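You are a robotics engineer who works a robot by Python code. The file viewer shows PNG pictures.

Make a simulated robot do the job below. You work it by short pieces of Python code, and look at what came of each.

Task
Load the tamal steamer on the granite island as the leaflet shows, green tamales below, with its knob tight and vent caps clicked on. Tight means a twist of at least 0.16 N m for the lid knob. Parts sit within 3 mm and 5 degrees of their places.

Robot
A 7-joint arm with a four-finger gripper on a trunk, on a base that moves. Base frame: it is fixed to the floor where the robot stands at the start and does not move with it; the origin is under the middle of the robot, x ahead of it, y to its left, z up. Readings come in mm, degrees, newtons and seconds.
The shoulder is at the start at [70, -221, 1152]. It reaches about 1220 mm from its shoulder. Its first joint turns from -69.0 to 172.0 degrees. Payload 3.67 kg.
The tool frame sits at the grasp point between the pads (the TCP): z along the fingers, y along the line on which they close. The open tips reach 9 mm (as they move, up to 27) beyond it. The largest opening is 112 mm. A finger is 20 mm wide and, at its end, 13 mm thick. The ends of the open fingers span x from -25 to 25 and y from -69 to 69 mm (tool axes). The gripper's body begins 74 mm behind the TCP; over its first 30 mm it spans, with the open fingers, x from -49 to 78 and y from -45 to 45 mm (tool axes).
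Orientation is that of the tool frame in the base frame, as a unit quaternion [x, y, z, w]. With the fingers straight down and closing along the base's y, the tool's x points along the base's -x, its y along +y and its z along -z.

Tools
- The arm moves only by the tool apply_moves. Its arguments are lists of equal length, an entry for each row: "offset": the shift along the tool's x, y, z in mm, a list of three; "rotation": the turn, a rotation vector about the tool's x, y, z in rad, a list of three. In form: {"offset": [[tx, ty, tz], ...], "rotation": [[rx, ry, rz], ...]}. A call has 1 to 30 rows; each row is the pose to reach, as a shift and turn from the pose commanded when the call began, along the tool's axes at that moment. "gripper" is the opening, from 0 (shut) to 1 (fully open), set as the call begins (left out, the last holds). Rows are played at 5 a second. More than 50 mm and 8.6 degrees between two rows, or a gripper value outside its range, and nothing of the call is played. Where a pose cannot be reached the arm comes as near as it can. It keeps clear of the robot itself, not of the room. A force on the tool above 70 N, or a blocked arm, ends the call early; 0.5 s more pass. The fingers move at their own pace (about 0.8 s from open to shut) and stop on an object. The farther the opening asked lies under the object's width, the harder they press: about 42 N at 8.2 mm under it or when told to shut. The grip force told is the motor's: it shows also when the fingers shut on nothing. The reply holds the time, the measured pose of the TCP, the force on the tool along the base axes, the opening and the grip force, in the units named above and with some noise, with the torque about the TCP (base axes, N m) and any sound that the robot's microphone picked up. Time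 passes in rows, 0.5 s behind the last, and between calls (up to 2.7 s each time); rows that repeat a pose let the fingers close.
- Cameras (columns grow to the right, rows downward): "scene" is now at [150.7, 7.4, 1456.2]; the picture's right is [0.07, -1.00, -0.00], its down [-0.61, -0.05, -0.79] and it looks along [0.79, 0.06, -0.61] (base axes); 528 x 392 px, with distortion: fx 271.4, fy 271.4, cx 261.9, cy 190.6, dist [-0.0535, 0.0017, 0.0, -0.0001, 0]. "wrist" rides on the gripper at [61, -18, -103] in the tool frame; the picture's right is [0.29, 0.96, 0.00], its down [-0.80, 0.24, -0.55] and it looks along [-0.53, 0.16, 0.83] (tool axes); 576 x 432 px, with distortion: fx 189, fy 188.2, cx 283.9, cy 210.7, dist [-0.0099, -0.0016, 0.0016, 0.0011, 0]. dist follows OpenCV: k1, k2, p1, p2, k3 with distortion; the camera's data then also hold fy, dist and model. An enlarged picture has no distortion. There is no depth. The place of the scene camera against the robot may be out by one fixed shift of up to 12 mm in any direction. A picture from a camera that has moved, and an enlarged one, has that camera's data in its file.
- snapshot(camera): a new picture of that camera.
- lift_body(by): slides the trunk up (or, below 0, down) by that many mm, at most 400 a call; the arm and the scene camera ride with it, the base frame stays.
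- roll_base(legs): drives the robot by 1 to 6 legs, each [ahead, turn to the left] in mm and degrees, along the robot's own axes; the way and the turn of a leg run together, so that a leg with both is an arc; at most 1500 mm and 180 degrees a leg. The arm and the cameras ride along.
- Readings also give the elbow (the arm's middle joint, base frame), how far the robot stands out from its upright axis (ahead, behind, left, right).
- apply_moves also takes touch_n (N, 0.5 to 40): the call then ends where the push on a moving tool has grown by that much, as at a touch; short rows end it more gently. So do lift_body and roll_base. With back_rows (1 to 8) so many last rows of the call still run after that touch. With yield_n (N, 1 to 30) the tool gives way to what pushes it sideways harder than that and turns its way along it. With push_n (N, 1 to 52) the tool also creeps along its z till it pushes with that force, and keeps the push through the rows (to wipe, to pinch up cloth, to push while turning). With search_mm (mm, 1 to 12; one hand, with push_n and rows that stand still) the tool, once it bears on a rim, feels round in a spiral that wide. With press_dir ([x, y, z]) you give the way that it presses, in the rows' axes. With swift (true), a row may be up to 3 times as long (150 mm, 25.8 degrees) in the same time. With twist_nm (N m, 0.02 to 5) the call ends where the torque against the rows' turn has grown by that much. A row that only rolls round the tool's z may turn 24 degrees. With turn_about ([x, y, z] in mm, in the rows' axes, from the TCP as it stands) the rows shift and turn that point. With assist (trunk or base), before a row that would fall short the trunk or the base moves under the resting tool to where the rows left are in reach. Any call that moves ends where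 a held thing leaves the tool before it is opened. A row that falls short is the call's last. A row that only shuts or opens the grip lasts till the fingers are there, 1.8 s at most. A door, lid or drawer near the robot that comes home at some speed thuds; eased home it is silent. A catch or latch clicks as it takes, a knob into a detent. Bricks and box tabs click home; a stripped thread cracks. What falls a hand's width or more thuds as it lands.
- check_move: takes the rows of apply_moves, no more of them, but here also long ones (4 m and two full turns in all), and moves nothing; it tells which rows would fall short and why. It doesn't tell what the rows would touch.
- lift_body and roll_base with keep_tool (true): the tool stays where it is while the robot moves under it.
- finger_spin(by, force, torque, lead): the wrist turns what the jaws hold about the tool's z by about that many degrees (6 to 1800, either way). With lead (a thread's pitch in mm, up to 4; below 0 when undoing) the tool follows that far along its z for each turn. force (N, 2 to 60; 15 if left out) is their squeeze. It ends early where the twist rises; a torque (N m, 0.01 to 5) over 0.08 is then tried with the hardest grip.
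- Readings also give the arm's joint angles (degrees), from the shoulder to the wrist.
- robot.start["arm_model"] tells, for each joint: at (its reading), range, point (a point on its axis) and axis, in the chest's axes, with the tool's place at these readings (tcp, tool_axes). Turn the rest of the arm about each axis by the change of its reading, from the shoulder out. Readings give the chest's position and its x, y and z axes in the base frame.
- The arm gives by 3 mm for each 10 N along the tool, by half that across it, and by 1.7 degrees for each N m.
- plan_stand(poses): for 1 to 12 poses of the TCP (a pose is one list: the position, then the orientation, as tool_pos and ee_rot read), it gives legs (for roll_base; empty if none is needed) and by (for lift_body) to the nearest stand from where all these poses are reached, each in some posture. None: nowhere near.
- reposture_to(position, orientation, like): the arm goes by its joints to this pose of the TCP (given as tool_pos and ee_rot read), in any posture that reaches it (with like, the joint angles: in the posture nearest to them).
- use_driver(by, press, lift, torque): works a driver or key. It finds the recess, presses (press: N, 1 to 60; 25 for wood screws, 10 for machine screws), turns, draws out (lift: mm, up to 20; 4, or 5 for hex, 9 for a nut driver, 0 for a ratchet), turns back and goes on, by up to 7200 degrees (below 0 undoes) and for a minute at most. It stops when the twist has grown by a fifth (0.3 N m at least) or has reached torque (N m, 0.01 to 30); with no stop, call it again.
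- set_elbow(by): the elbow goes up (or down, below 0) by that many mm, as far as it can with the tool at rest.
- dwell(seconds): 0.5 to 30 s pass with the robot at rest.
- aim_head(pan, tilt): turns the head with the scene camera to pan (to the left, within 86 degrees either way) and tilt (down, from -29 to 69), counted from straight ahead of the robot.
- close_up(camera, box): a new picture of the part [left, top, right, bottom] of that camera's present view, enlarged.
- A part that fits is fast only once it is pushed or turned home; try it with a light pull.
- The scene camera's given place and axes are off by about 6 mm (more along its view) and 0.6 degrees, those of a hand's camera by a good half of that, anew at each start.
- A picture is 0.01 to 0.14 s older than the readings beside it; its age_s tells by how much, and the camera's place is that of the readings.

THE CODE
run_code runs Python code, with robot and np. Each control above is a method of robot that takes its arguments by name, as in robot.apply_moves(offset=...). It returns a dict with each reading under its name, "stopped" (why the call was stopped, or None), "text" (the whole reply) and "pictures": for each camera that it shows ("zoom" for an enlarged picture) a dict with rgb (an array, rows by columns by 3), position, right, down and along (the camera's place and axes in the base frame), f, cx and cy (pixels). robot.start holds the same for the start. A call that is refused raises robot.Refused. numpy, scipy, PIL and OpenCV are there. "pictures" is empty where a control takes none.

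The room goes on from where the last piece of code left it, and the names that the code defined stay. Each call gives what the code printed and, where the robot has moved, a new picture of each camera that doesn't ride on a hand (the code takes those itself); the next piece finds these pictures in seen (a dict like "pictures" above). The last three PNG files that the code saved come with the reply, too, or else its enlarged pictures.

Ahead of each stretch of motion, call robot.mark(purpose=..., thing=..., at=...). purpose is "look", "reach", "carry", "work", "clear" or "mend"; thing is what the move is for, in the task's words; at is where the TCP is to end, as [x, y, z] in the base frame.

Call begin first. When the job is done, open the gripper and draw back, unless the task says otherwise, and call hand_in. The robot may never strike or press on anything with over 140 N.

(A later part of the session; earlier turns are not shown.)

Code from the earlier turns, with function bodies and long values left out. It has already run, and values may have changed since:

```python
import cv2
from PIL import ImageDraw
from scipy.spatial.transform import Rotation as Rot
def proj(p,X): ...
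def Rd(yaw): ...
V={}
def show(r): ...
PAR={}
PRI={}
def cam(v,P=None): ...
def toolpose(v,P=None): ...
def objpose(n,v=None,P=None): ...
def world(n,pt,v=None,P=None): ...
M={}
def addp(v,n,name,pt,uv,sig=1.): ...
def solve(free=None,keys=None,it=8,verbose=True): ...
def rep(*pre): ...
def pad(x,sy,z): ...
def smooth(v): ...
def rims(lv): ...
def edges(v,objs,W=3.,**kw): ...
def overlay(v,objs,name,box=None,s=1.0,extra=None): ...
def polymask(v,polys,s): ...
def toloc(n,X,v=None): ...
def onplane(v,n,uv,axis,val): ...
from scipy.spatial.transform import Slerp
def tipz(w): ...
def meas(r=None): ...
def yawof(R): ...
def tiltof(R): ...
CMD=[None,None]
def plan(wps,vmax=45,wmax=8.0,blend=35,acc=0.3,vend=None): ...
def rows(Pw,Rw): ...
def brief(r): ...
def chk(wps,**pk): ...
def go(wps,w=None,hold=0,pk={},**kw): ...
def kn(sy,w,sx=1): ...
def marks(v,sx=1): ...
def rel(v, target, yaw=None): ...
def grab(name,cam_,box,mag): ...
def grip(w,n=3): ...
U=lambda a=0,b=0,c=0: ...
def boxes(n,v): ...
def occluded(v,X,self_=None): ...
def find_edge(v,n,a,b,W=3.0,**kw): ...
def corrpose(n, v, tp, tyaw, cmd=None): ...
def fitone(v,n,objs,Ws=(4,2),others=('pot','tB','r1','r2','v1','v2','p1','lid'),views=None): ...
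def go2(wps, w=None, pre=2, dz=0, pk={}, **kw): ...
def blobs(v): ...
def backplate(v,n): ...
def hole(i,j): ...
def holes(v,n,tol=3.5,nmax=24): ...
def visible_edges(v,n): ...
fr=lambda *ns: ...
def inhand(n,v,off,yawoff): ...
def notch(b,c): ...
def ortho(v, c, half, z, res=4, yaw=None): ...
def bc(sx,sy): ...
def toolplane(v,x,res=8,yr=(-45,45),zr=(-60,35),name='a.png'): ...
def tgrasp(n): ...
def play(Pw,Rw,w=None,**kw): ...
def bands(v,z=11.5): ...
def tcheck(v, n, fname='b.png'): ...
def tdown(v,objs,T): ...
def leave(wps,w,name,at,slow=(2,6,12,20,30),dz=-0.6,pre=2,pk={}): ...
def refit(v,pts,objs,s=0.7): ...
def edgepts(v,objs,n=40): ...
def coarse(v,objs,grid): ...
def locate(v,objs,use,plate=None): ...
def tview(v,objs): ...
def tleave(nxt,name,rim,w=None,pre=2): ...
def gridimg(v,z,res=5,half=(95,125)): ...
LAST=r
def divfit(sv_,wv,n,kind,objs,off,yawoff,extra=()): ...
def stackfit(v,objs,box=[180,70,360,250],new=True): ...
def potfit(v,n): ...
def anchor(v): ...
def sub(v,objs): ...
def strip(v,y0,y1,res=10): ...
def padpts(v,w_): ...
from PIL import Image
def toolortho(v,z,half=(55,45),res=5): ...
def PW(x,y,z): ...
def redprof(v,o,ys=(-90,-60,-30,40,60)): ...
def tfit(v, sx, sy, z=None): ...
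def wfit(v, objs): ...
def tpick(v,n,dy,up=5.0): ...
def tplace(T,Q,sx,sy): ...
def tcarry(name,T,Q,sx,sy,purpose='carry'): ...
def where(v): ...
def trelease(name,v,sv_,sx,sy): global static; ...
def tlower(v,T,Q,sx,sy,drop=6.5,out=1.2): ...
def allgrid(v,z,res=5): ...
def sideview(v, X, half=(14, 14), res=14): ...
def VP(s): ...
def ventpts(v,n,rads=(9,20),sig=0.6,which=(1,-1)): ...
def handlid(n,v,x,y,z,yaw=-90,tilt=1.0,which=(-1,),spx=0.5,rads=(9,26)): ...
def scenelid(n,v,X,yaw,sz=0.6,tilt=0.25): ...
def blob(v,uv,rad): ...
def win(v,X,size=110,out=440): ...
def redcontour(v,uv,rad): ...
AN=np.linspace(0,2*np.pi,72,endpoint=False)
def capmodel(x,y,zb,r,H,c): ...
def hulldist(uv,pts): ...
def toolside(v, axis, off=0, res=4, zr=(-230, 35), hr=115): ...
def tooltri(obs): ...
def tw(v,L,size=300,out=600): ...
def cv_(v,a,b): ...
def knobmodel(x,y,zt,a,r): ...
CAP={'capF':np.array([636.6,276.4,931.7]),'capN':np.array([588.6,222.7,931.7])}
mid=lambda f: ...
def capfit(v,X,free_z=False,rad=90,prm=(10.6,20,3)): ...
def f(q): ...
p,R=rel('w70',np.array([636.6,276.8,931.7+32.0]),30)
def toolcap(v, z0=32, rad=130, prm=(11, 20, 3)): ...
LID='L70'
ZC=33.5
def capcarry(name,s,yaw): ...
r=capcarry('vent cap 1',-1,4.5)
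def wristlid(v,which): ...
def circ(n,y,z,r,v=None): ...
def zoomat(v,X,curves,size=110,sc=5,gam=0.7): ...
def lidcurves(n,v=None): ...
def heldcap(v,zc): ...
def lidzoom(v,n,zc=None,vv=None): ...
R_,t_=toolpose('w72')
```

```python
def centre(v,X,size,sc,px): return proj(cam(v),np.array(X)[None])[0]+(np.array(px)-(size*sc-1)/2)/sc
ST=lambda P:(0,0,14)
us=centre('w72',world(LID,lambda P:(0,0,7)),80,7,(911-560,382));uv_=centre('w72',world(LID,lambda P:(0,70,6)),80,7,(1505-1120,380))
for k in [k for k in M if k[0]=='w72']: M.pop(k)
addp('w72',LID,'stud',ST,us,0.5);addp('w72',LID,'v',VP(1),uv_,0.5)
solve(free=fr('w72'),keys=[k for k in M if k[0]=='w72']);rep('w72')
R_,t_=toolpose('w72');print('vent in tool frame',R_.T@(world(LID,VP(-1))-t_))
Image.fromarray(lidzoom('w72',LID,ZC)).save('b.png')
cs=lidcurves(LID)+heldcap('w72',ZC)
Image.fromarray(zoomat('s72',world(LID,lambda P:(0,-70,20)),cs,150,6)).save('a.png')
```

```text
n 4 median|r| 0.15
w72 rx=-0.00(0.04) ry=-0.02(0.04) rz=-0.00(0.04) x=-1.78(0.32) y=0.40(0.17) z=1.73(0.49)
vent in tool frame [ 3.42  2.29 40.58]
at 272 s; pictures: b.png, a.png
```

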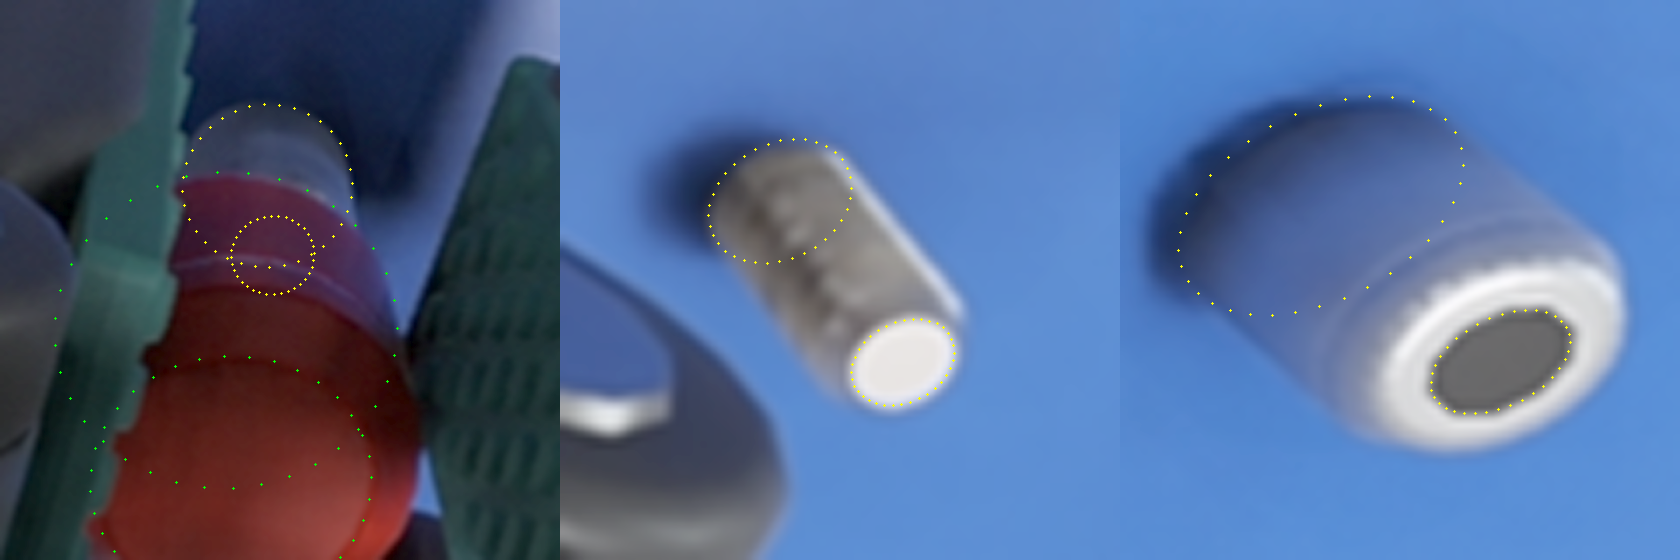

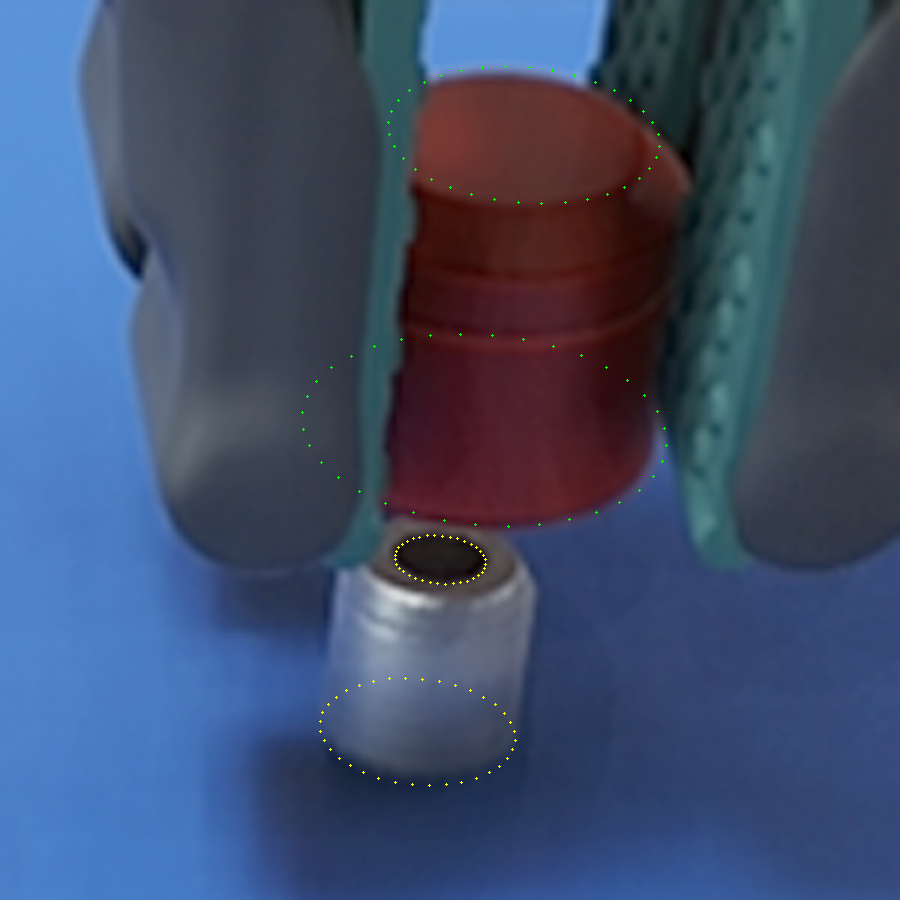

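```python
R=Rd(4.5);p,Rc=rel('w72',world(LID,VP(-1))+np.array(U(0,-0.25,0))+[0,0,ZC+1.5],R);print(p-CMD[0])
r=go([(p,Rc)],pk=dict(vmax=3,wmax=1,acc=0.8,vend=0.3),touch_n=3)
def studblob(v,uv,rad=9):
    # bright or grey flat top of the stud: use the tip of its outline against the blue
    return uv
def lidview(v,which=(1,),zc=None,box=[60,0,520,330]):
    grab(v,'wrist',box,3);V[v]['objs']=[LID]
    for k in 'xyz': PRI[v+'.'+k]=(PAR['w72.'+k],0.8);PAR[v+'.'+k]=PAR['w72.'+k]
    Image.fromarray(lidzoom(v,LID,zc)).save('b.png')
lidview('w73',zc=ZC)
grab('s73','scene',[180,70,360,250],6);anchor('s73')
Image.fromarray(zoomat('s73',world(LID,lambda P:(0,-70,16)),lidcurves(LID)+heldcap('w73',ZC),150,6)).save('a.png')
R_,t_=toolpose('w73');print('vent in tool frame',R_.T@(world(LID,VP(-1))-t_))
```

```text
[-3.63  1.79 -5.57]
rows 4
t=272.9 stop=None pos=[741.9, -20.5, 1167.1] F=[0.0, 0.1, 0.3] T=[-0.02, -0.02, -0.02] w=19.6 g=33.8 q=[152.3, 41.2, 38.2, 115.4, -51.1, -73.1, 60.0]
   > joints allow a turn about the tool's z of: [180.0, -240.0]
   tcp [ 741.38  -20.61 1166.7 ] yaw 4.25 tilt [0.16 0.15] err [-1.78 -0.15 -0.2 ] yawerr -0.14
s73 anchors 19 rms px 0.26
vent in tool frame [-2.01  0.4  33.63]
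at 273 s; pictures: scene, b.png, a.png
```

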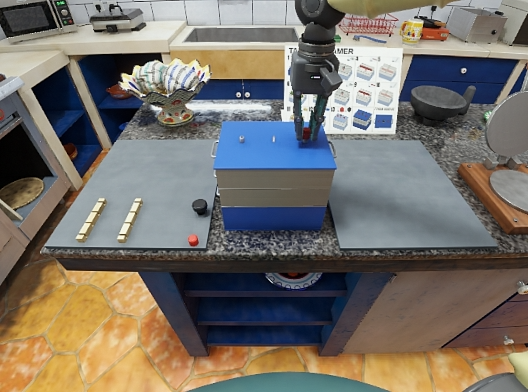

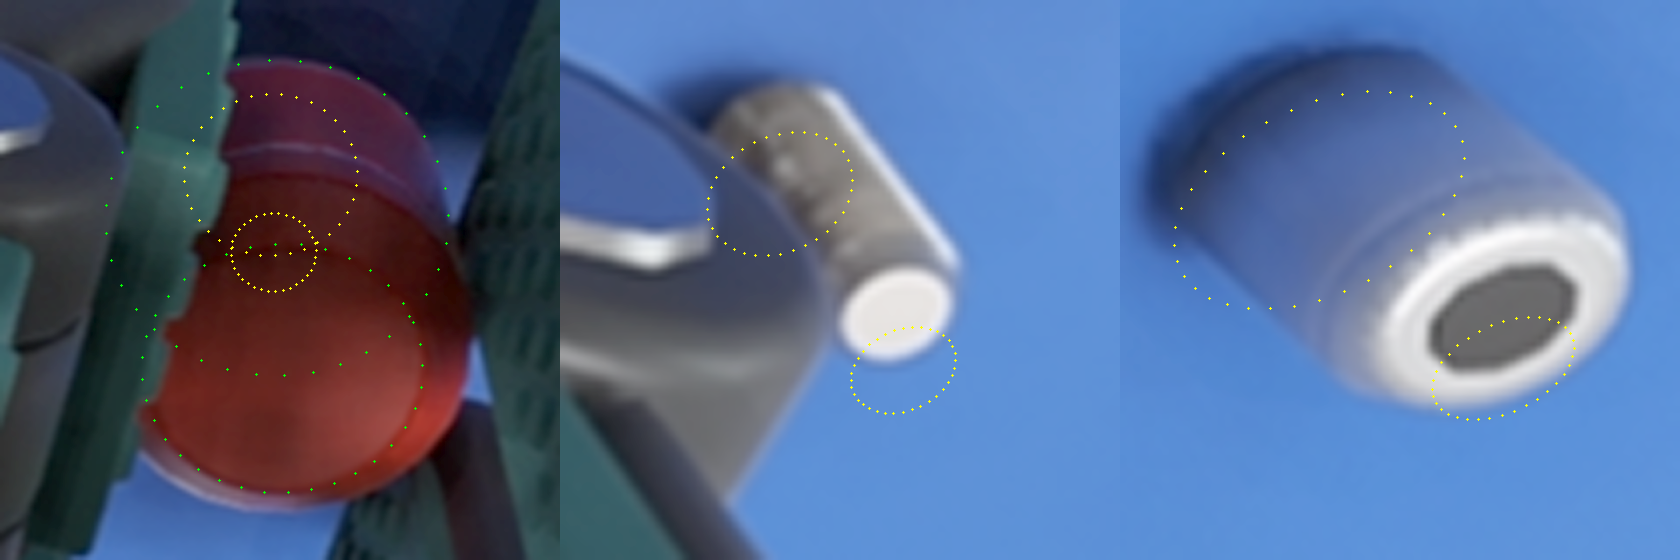

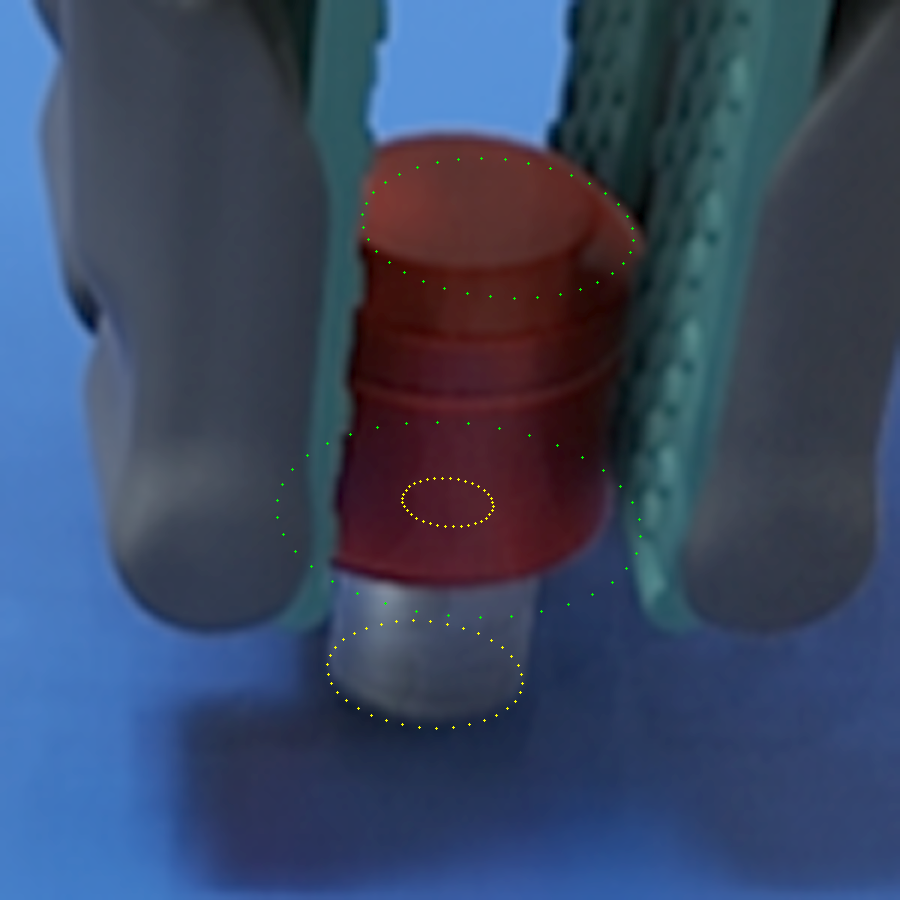

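```python
def ptfit(v,spx,vpx,s=1):
    us=centre(v,world(LID,lambda P:(0,0,7)),80,7,spx);uv_=centre(v,world(LID,lambda P:(0,70*s,6)),80,7,vpx)
    for k in [k for k in M if k[0]==v]: M.pop(k)
    for k in 'xyz': PRI[v+'.'+k]=({'x':-0.7,'y':0,'z':1.0}[k],1.2)
    addp(v,LID,'stud',ST,us,0.5);addp(v,LID,'v',VP(s),uv_,0.5)
    solve(free=fr(v),keys=[k for k in M if k[0]==v]);rep(v)
    R_,t_=toolpose(v);l=R_.T@(world(LID,VP(-s))-t_);print('vent in tool frame',l);return l
ptfit('w73',(897-560,314),(1503-1120,319))
Image.fromarray(zoomat('s73',world(LID,lambda P:(0,-70,16)),lidcurves(LID)+heldcap('w73',ZC),150,6)).save('a.png')
```

```text
n 4 median|r| 0.18
w73 rx=-0.01(0.04) ry=-0.01(0.04) rz=0.00(0.04) x=-1.30(0.31) y=2.54(0.17) z=2.25(0.50)
vent in tool frame [-0.16 -0.65 34.39]
at 273 s; pictures: a.png
```

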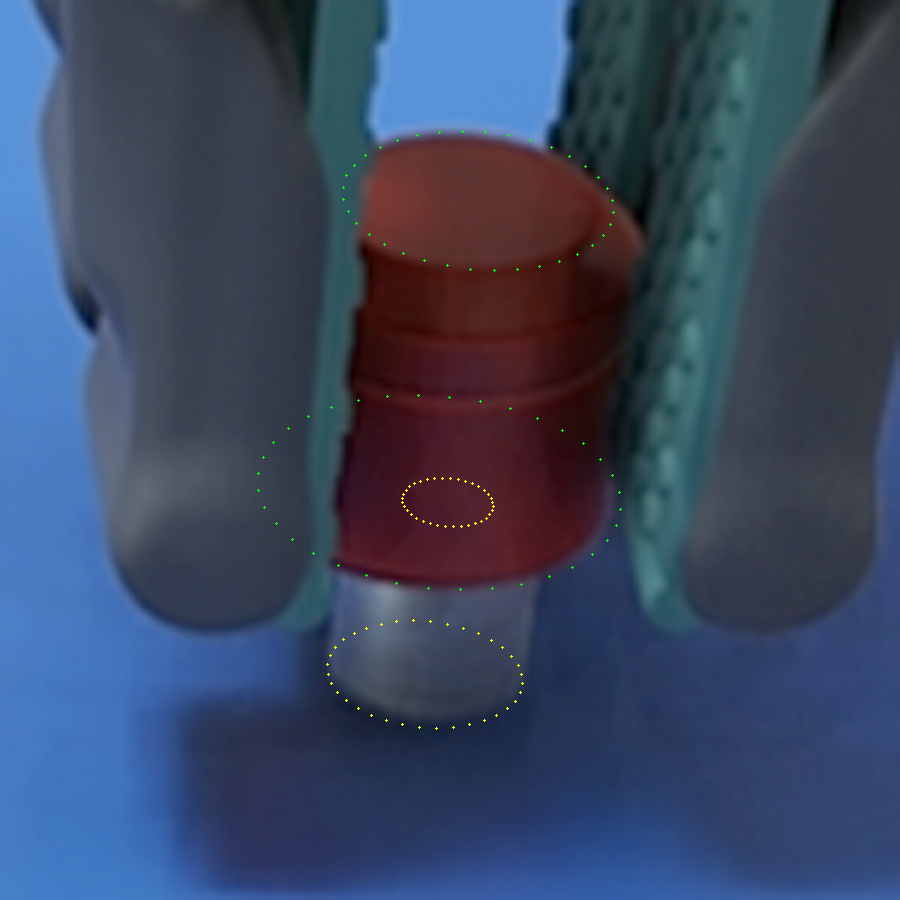

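```python
robot.mark(purpose='work',thing='vent cap 1',at=(world(LID,VP(-1))+[0,0,ZC-12]).tolist())
p0=CMD[0].copy();R0=CMD[1];sh=R0.apply([-0.1,-0.7,0]);zstart=LAST['tool_pos'][2]
Pw=np.array([p0+sh+[0,0,-d] for d in(1.5,4,7,10,12.5,15,17,19,21)])
r=play(Pw,Rot.concatenate([R0]*len(Pw)),touch_n=20);print(r['text']);print('went down',zstart-r['tool_pos'][2])
grab('s74','scene',[180,70,360,250],6);anchor('s74');lidview('w74',zc=ZC)
Image.fromarray(zoomat('s74',world(LID,lambda P:(0,-70,10)),lidcurves(LID)+[(circ(LID,-70.3,0,10.6),(0,255,0)),(circ(LID,-70.3,20,7.6),(0,255,0))],150,6)).save('a.png')
```

```text
t=275.6 stop=stopped in row 9: the force on the tool changed by as much as was asked; the commanded pose now lies on the row's line, as far along as the tool got pos=[742.8, -19.3, 1154.1] F=[1.6, -2.9, 4.2] T=[0.03, 0.01, -0.03] w=18.9 g=34.0 q=[152.0, 41.0, 37.2, 116.0, -51.6, -71.6, 60.1]
   > joints allow a turn about the tool's z of: [180.0, -240.0]
   > heard: snap
   > stopped in row 9: the force on the tool changed by as much as was asked; the commanded pose now lies on the row's line, as far along as the tool got
   tcp [ 742.62  -20.24 1154.85] yaw 4.32 tilt [0.26 0.1 ] err [-0.7   0.91  8.95] yawerr -0.07
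   commanded now [ 743.31  -21.16 1155.06]
time_s: 275.6
tool_pos: [742.8, -19.3, 1154.1]
ee_rot: [-0.037, 0.999, 0.001, 0.0]
force: [1.6, -2.9, 4.2]
torque: [0.03, 0.01, -0.03]
width: 18.9
grasp_force: 34.0
joint angles: [152.0, 41.0, 37.2, 116.0, -51.6, -71.6, 60.1]
elbow: [516.5, -426.3, 1505.2]
joints allow a turn about the tool's z of: [180.0, -240.0]
trunk travel left (down, up): [-607.0, 233.0]
robot x, y, heading: [80.4, 12.0, 17.0]
stands out: [685.0, 280.0, 300.0, 644.0]
chest position: [81.5, 11.7, 1158.1]
chest axes: [[0.9557, 0.2944, 0.0001], [-0.2944, 0.9557, 0.0006], [0.0001, -0.0006, 1.0]]
head pan, tilt: [-12.9, 43.1]
heard: snap
stopped in row 9: the force on the tool changed by as much as was asked; the commanded pose now lies on the row's line, as far along as the tool got
went down 13.0
s74 anchors 19 rms px 0.25
at 276 s; pictures: scene, b.png, a.png
```

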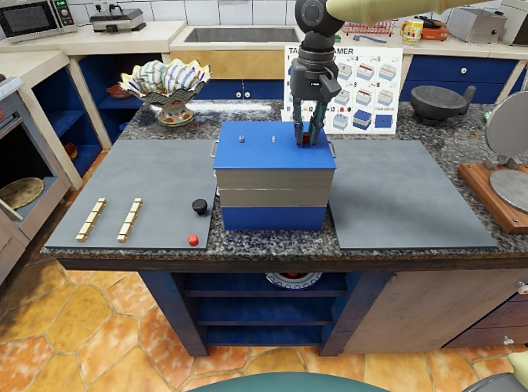

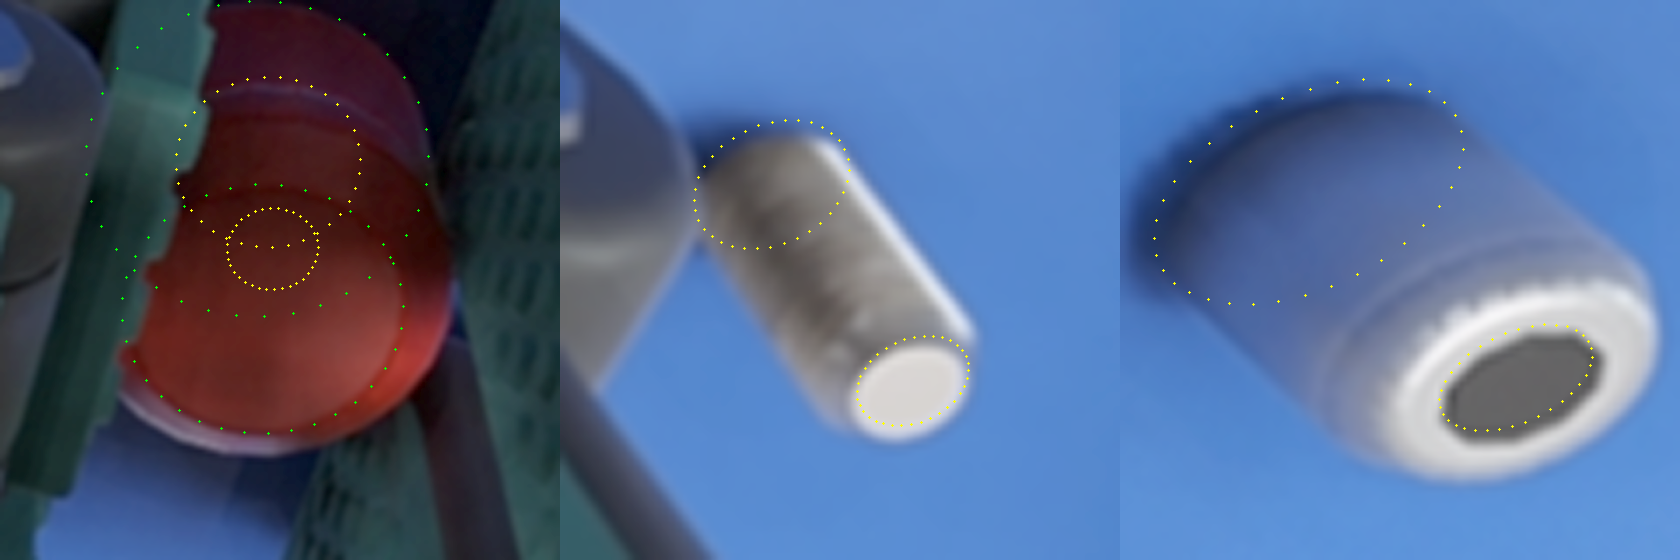

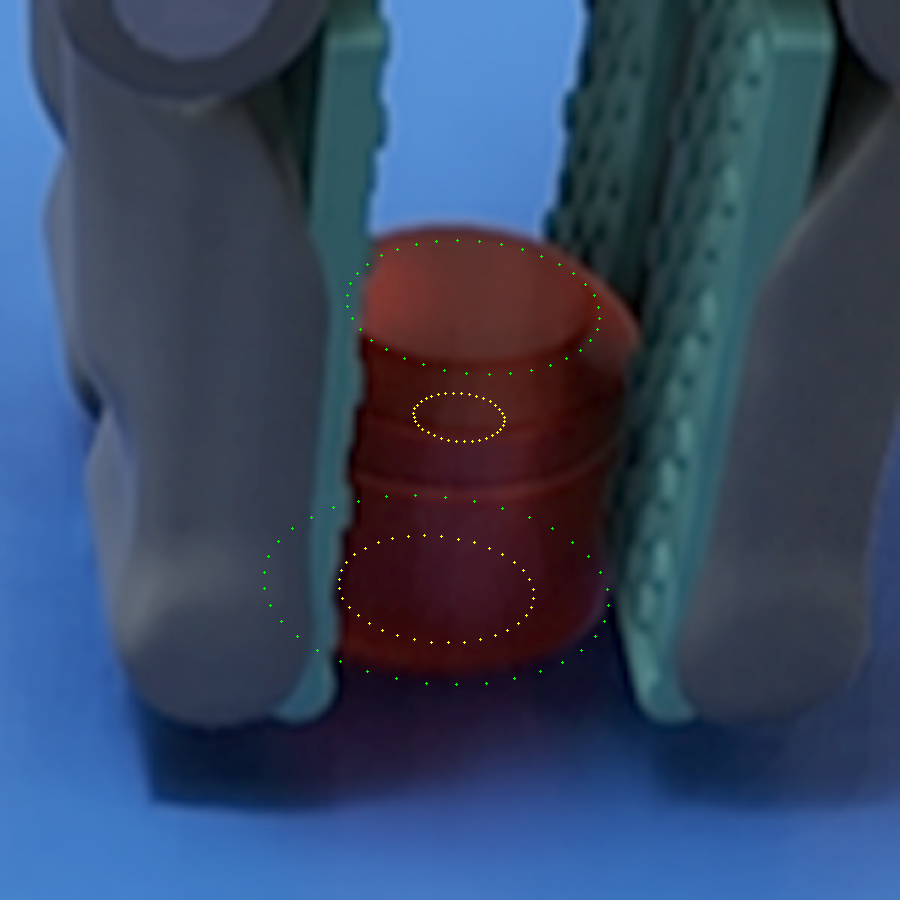

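```python
g=CAP['capN']+[0,0,32];R=Rd(0);p0=CMD[0].copy();R0=CMD[1];mid=lambda f:Slerp([0,1],Rot.concatenate([R0,R]))(f)
r=leave([(np.r_[p0[:2],1188],R0,12),(np.r_[g[:2]+[2,-4],1186],mid(0.8),50),(g+[0,0,30],R)],36,'vent cap 2',g,pre=2,dz=0,slow=(3,9,18),pk=dict(acc=0.35,vend=0.28))
grab('s75','scene',[150,70,360,270],6);anchor('s75')
Image.fromarray(zoomat('s75',world(LID,lambda P:(0,-70,10)),[(circ(LID,-70.3,0,10.6),(0,255,0)),(circ(LID,-70.3,20,7.6),(0,255,0))],150,6)).save('a.png')
grab('w75','wrist',[160,60,420,300],4);cN=capfit('w75',CAP['capN'],prm=(10.9,20,3))
im=Image.fromarray(V['w75']['rgb']);d=ImageDraw.Draw(im)
for u,w in proj(cam('w75'),capmodel(*cN,10.9,20,3))[::3]: d.point([u,w],fill=(255,255,0))
im.save('b.png')
```

```text
rows 18
t=280.7 stop=None pos=[587.5, 224.0, 992.1] F=[0.2, 0.2, -0.1] T=[0.01, -0.03, -0.03] w=36.0 g=0.1 q=[141.3, 7.7, 43.4, 121.6, -47.7, -43.2, 89.6]
   > joints allow a turn about the tool's z of: [120.0, -280.0]
   tcp [587.44 224.23 991.69] yaw -0.16 tilt [-0.21  0.15] err [-1.16  1.53 -2.01] yawerr -0.16
elbow [556.6, -118.9, 1549.8]
s75 anchors 19 rms px 0.21
cap [588.69 223.25] rms 0.62
at 281 s; pictures: scene, a.png, b.png
```

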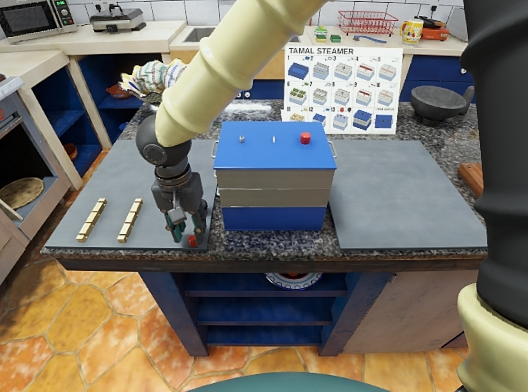

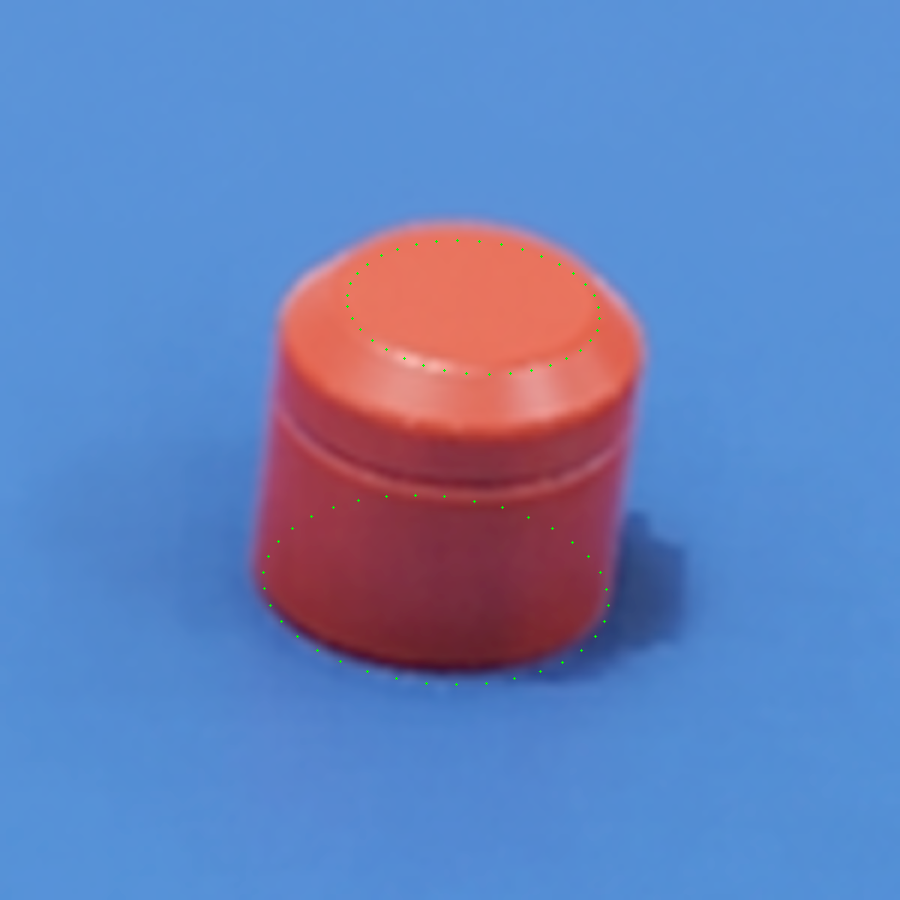

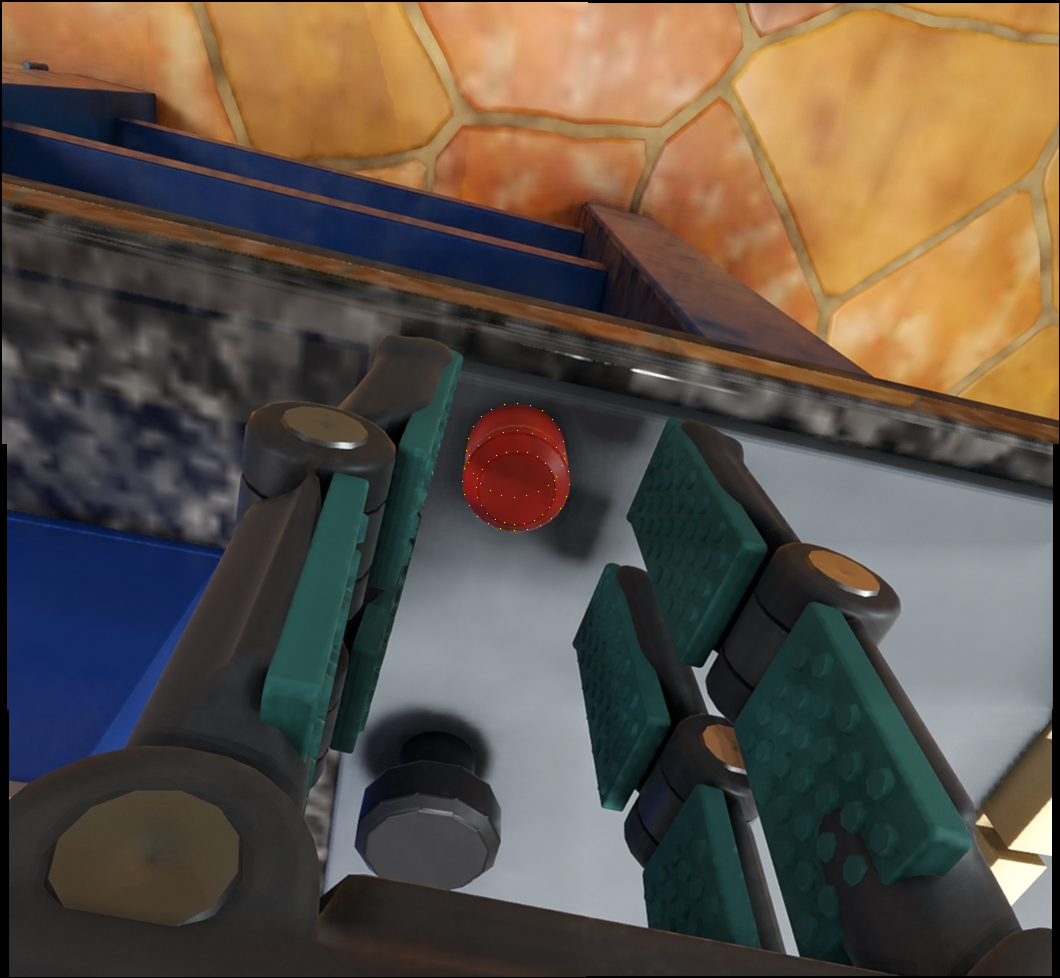

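```python
p,R=rel('w75',cN+[0,0,32.0],0);p=p+0.5*np.array([-1.16,1.53,-2.0])
r=go([(p,R)],pk=dict(vmax=14,acc=0.45,vend=0.3))
r=grip(10,2);assert 18<r['width']<21
grab('w76','wrist',[200,100,380,280],5);toolcap('w76',32).save('c.png');ZC=r['tool_pos'][2]-931.7;print(ZC)
```

```text
rows 4
t=282.0 stop=None pos=[588.9, 224.3, 963.1] F=[0.7, -0.3, 0.1] T=[0.01, 0.0, 0.0] w=36.0 g=0.0 q=[140.0, 5.8, 41.5, 122.2, -49.9, -39.3, 91.3]
   > joints allow a turn about the tool's z of: [120.0, -280.0]
   tcp [588.48 223.68 962.64] yaw -0.16 tilt [ 0.41 -0.23] err [ 0.31 -0.11 -0.47] yawerr -0.23
t=282.7 stop=None pos=[589.0, 224.2, 963.0] F=[0.1, 0.2, -0.3] T=[0.04, -0.02, 0.01] w=19.1 g=32.6 q=[140.0, 5.9, 41.4, 122.2, -49.9, -39.3, 91.2]
   > mean force: [-0.01, 0.22, -0.18]
   > joints allow a turn about the tool's z of: [120.0, -280.0]
   tcp [588.62 223.54 962.53] yaw -0.16 tilt [ 0.42 -0.21] err [ 0.44 -0.24 -0.58] yawerr -0.22
31.299999999999955
at 283 s; pictures: scene, c.png
```

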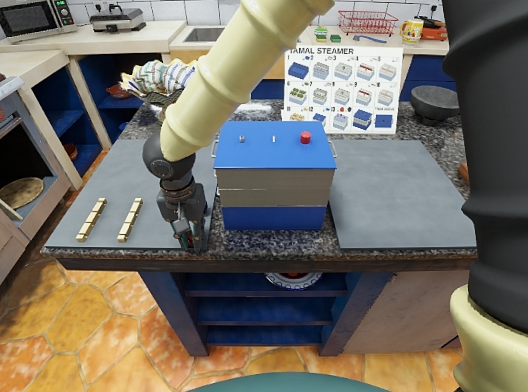

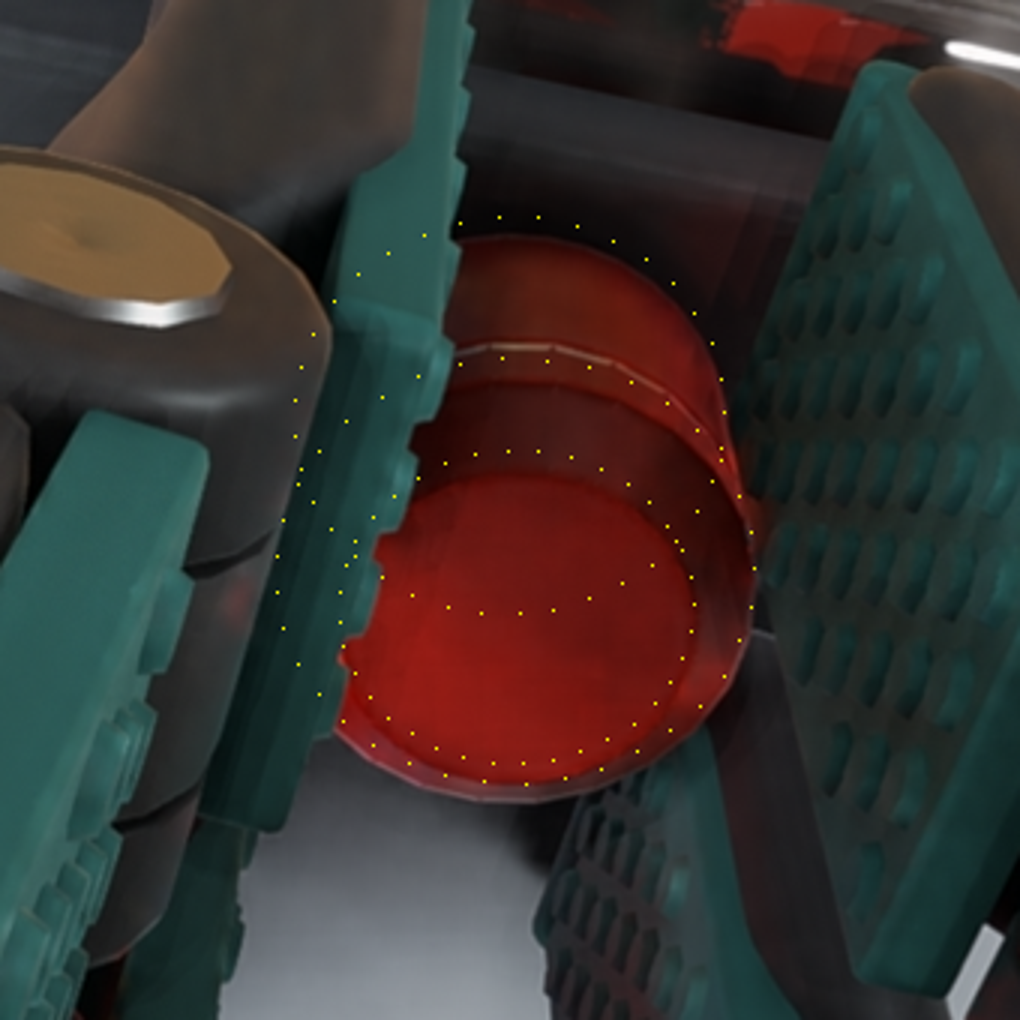

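```python
ZC=30.5
r=capcarry('vent cap 2',1,4.5);print(r['elbow'])
def lidzoom2(v,n,zc=None):
    cs=lidcurves(n)+(heldcap(v,zc) if zc else [])+[(circ(n,-70.3,20.8,7.8),(0,255,255))]
    return np.hstack([zoomat(v,world(n,lambda P:(0,y,z)),cs,size=sz,sc=sc) for y,z,sz,sc in((70,16,140,4),(0,7,80,7),(-70,12,140,4))])
grab('w77','wrist',[20,0,480,330],3);V['w77']['objs']=[LID]
for k,x in zip('xyz',(-1.2,0.8,1.8)): PAR['w77.'+k]=x
Image.fromarray(lidzoom2('w77',LID,ZC)).save('b.png')
grab('s77','scene',[180,70,360,250],6);anchor('s77')
Image.fromarray(zoomat('s77',world(LID,lambda P:(0,70,20)),lidcurves(LID)+heldcap('w77',ZC),150,6)).save('a.png')
overlay('w77',[LID],'c.png',None,0.8)
```

```text
rows 13
t=285.7 stop=None pos=[734.5, 118.8, 1168.5] F=[-0.2, -0.5, -0.7] T=[0.05, -0.01, 0.0] w=19.1 g=32.2 q=[146.5, 27.2, 44.5, 109.1, -45.2, -68.6, 65.4]
   > joints allow a turn about the tool's z of: [160.0, -250.0]
   tcp [ 734.19  117.81 1168.53] yaw 4.34 tilt [ 0.08 -0.21] err [ 0.61 -1.13 -0.63] yawerr -0.16
[548.9, -299.0, 1540.1]
s77 anchors 19 rms px 1.37
at 286 s; pictures: scene, b.png, a.png, c.png
```

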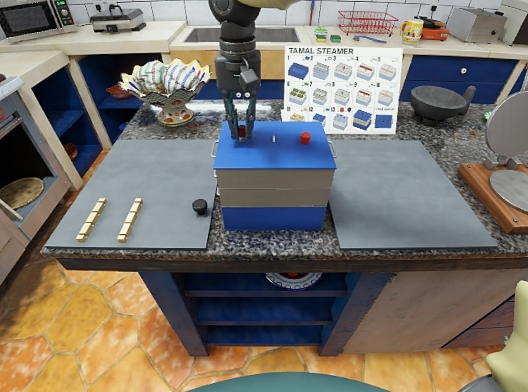

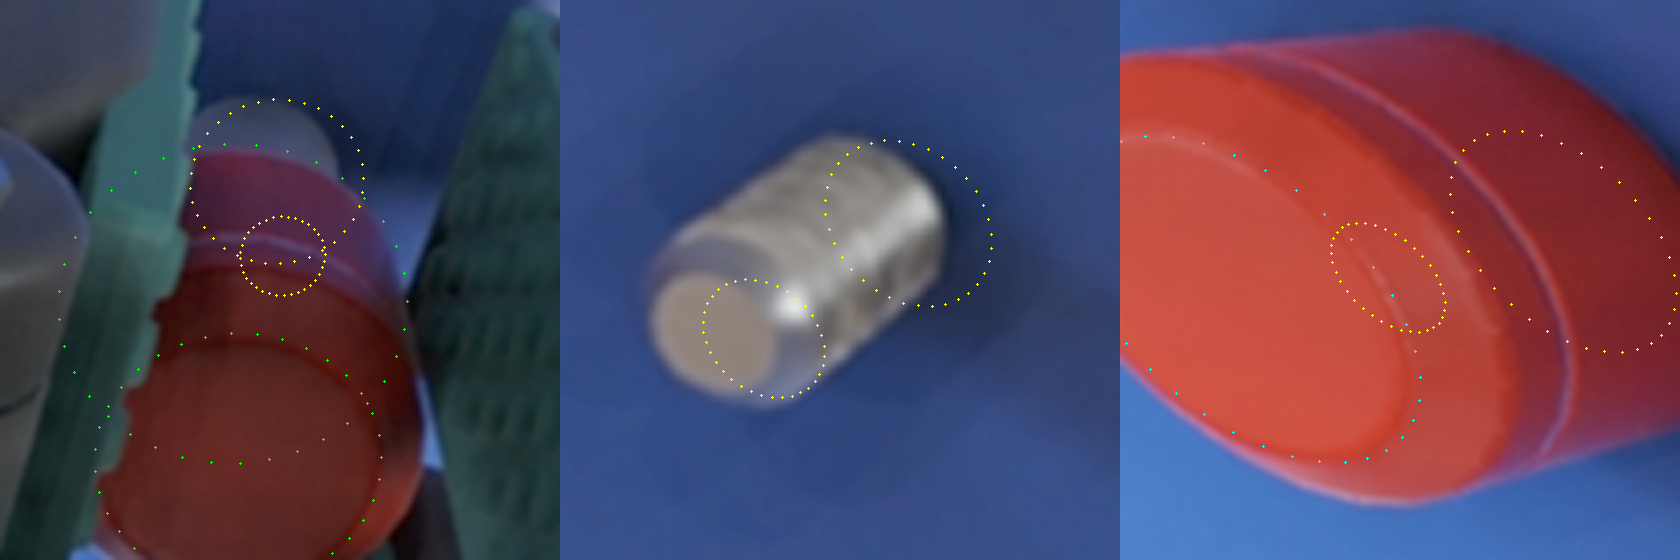

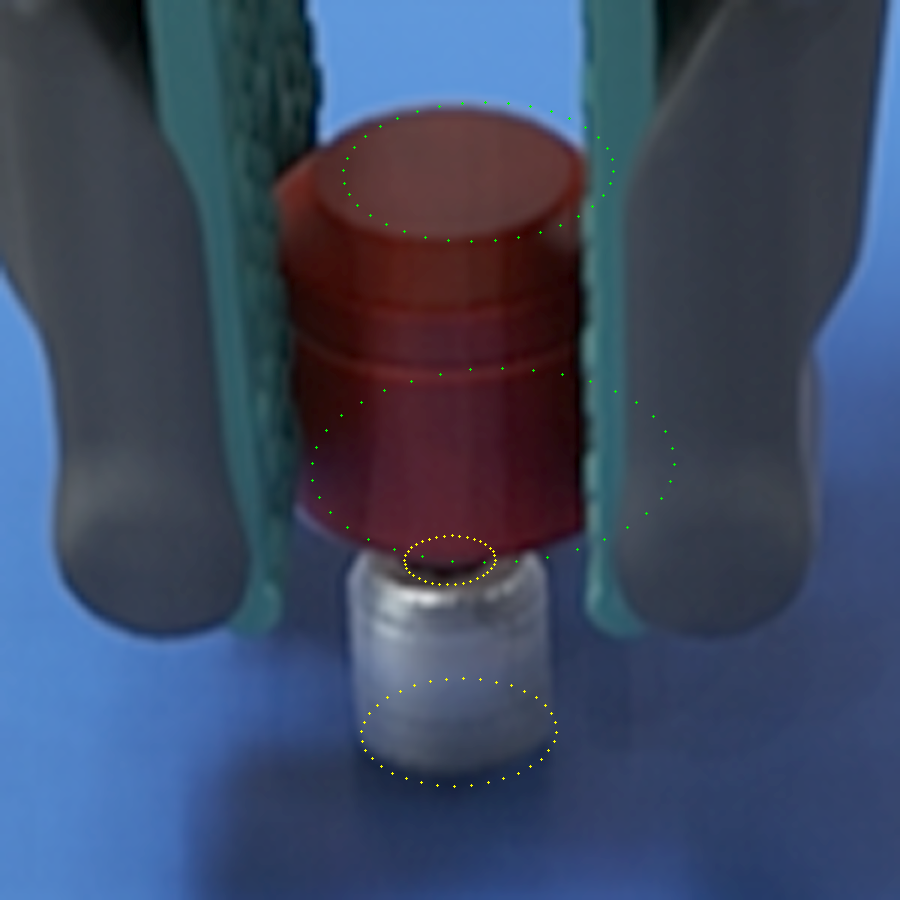

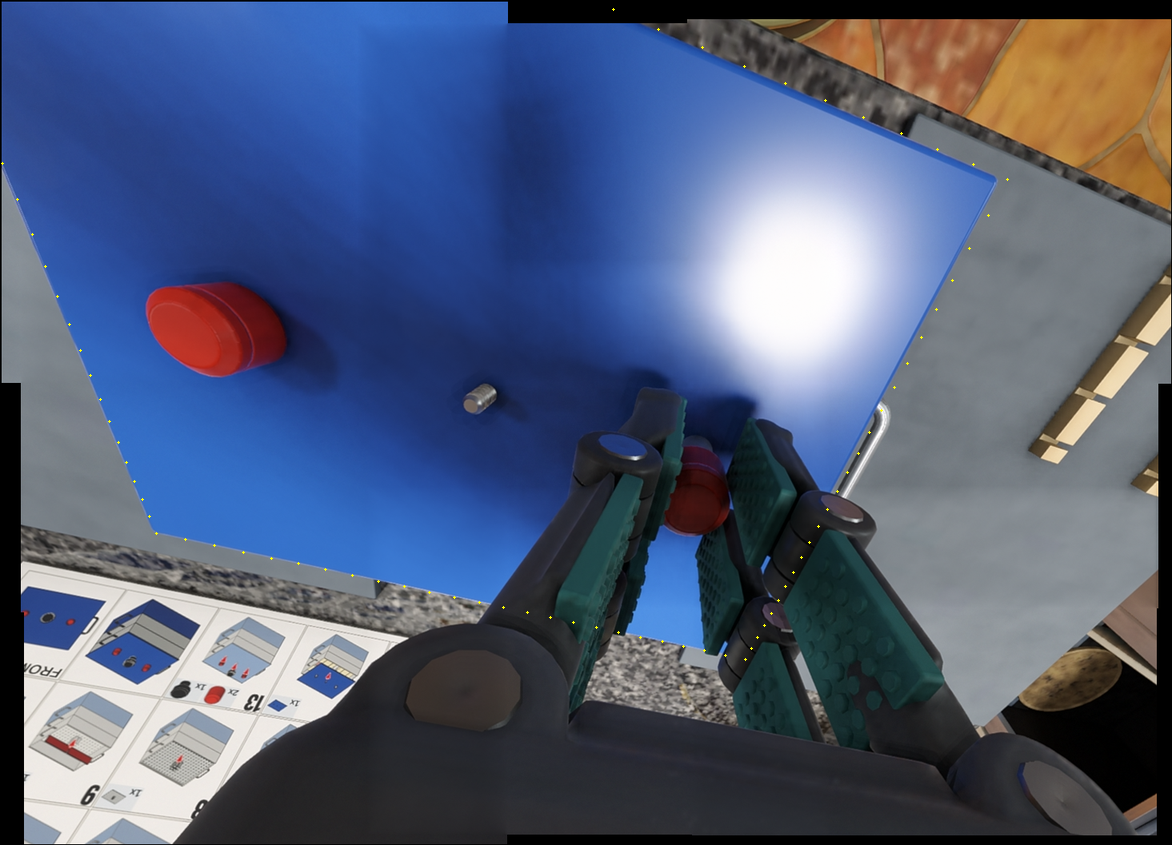

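```python
v='w77';c=cam(v);P1=lambda P:(0,P['vent.y'],0);P2=lambda P:(0,-P['vent.y'],20.8)
u1=proj(c,world(LID,P1)[None])[0]+np.array([-26,-3])/4;u2=proj(c,world(LID,P2)[None])[0]+np.array([-8,-3])/4
us=centre(v,world(LID,lambda P:(0,0,7)),80,7,(713-560,332))
for k in 'xyz': PRI[v+'.'+k]=({'x':-1.0,'y':1,'z':1.8}[k],1.2)
addp(v,LID,'stud',ST,us,0.5);addp(v,LID,'v',P1,u1,0.7);addp(v,LID,'c',P2,u2,1.5)
solve(free=fr(v),keys=[k for k in M if k[0]==v]);rep(v)
R_,t_=toolpose(v);print('vent in tool frame',R_.T@(world(LID,VP(1))-t_))
Image.fromarray(lidzoom2('w77',LID,ZC)).save('b.png')
Image.fromarray(zoomat('s77',world(LID,lambda P:(0,70,20)),lidcurves(LID)+heldcap('w77',ZC),150,6)).save('a.png')
```

```text
n 6 median|r| 0.33
w77 rx=0.00(0.04) ry=-0.00(0.04) rz=-0.00(0.04) x=0.66(0.19) y=1.17(0.18) z=1.33(0.36)
vent in tool frame [ 1.72  0.98 36.44]
at 286 s; pictures: b.png, a.png
```

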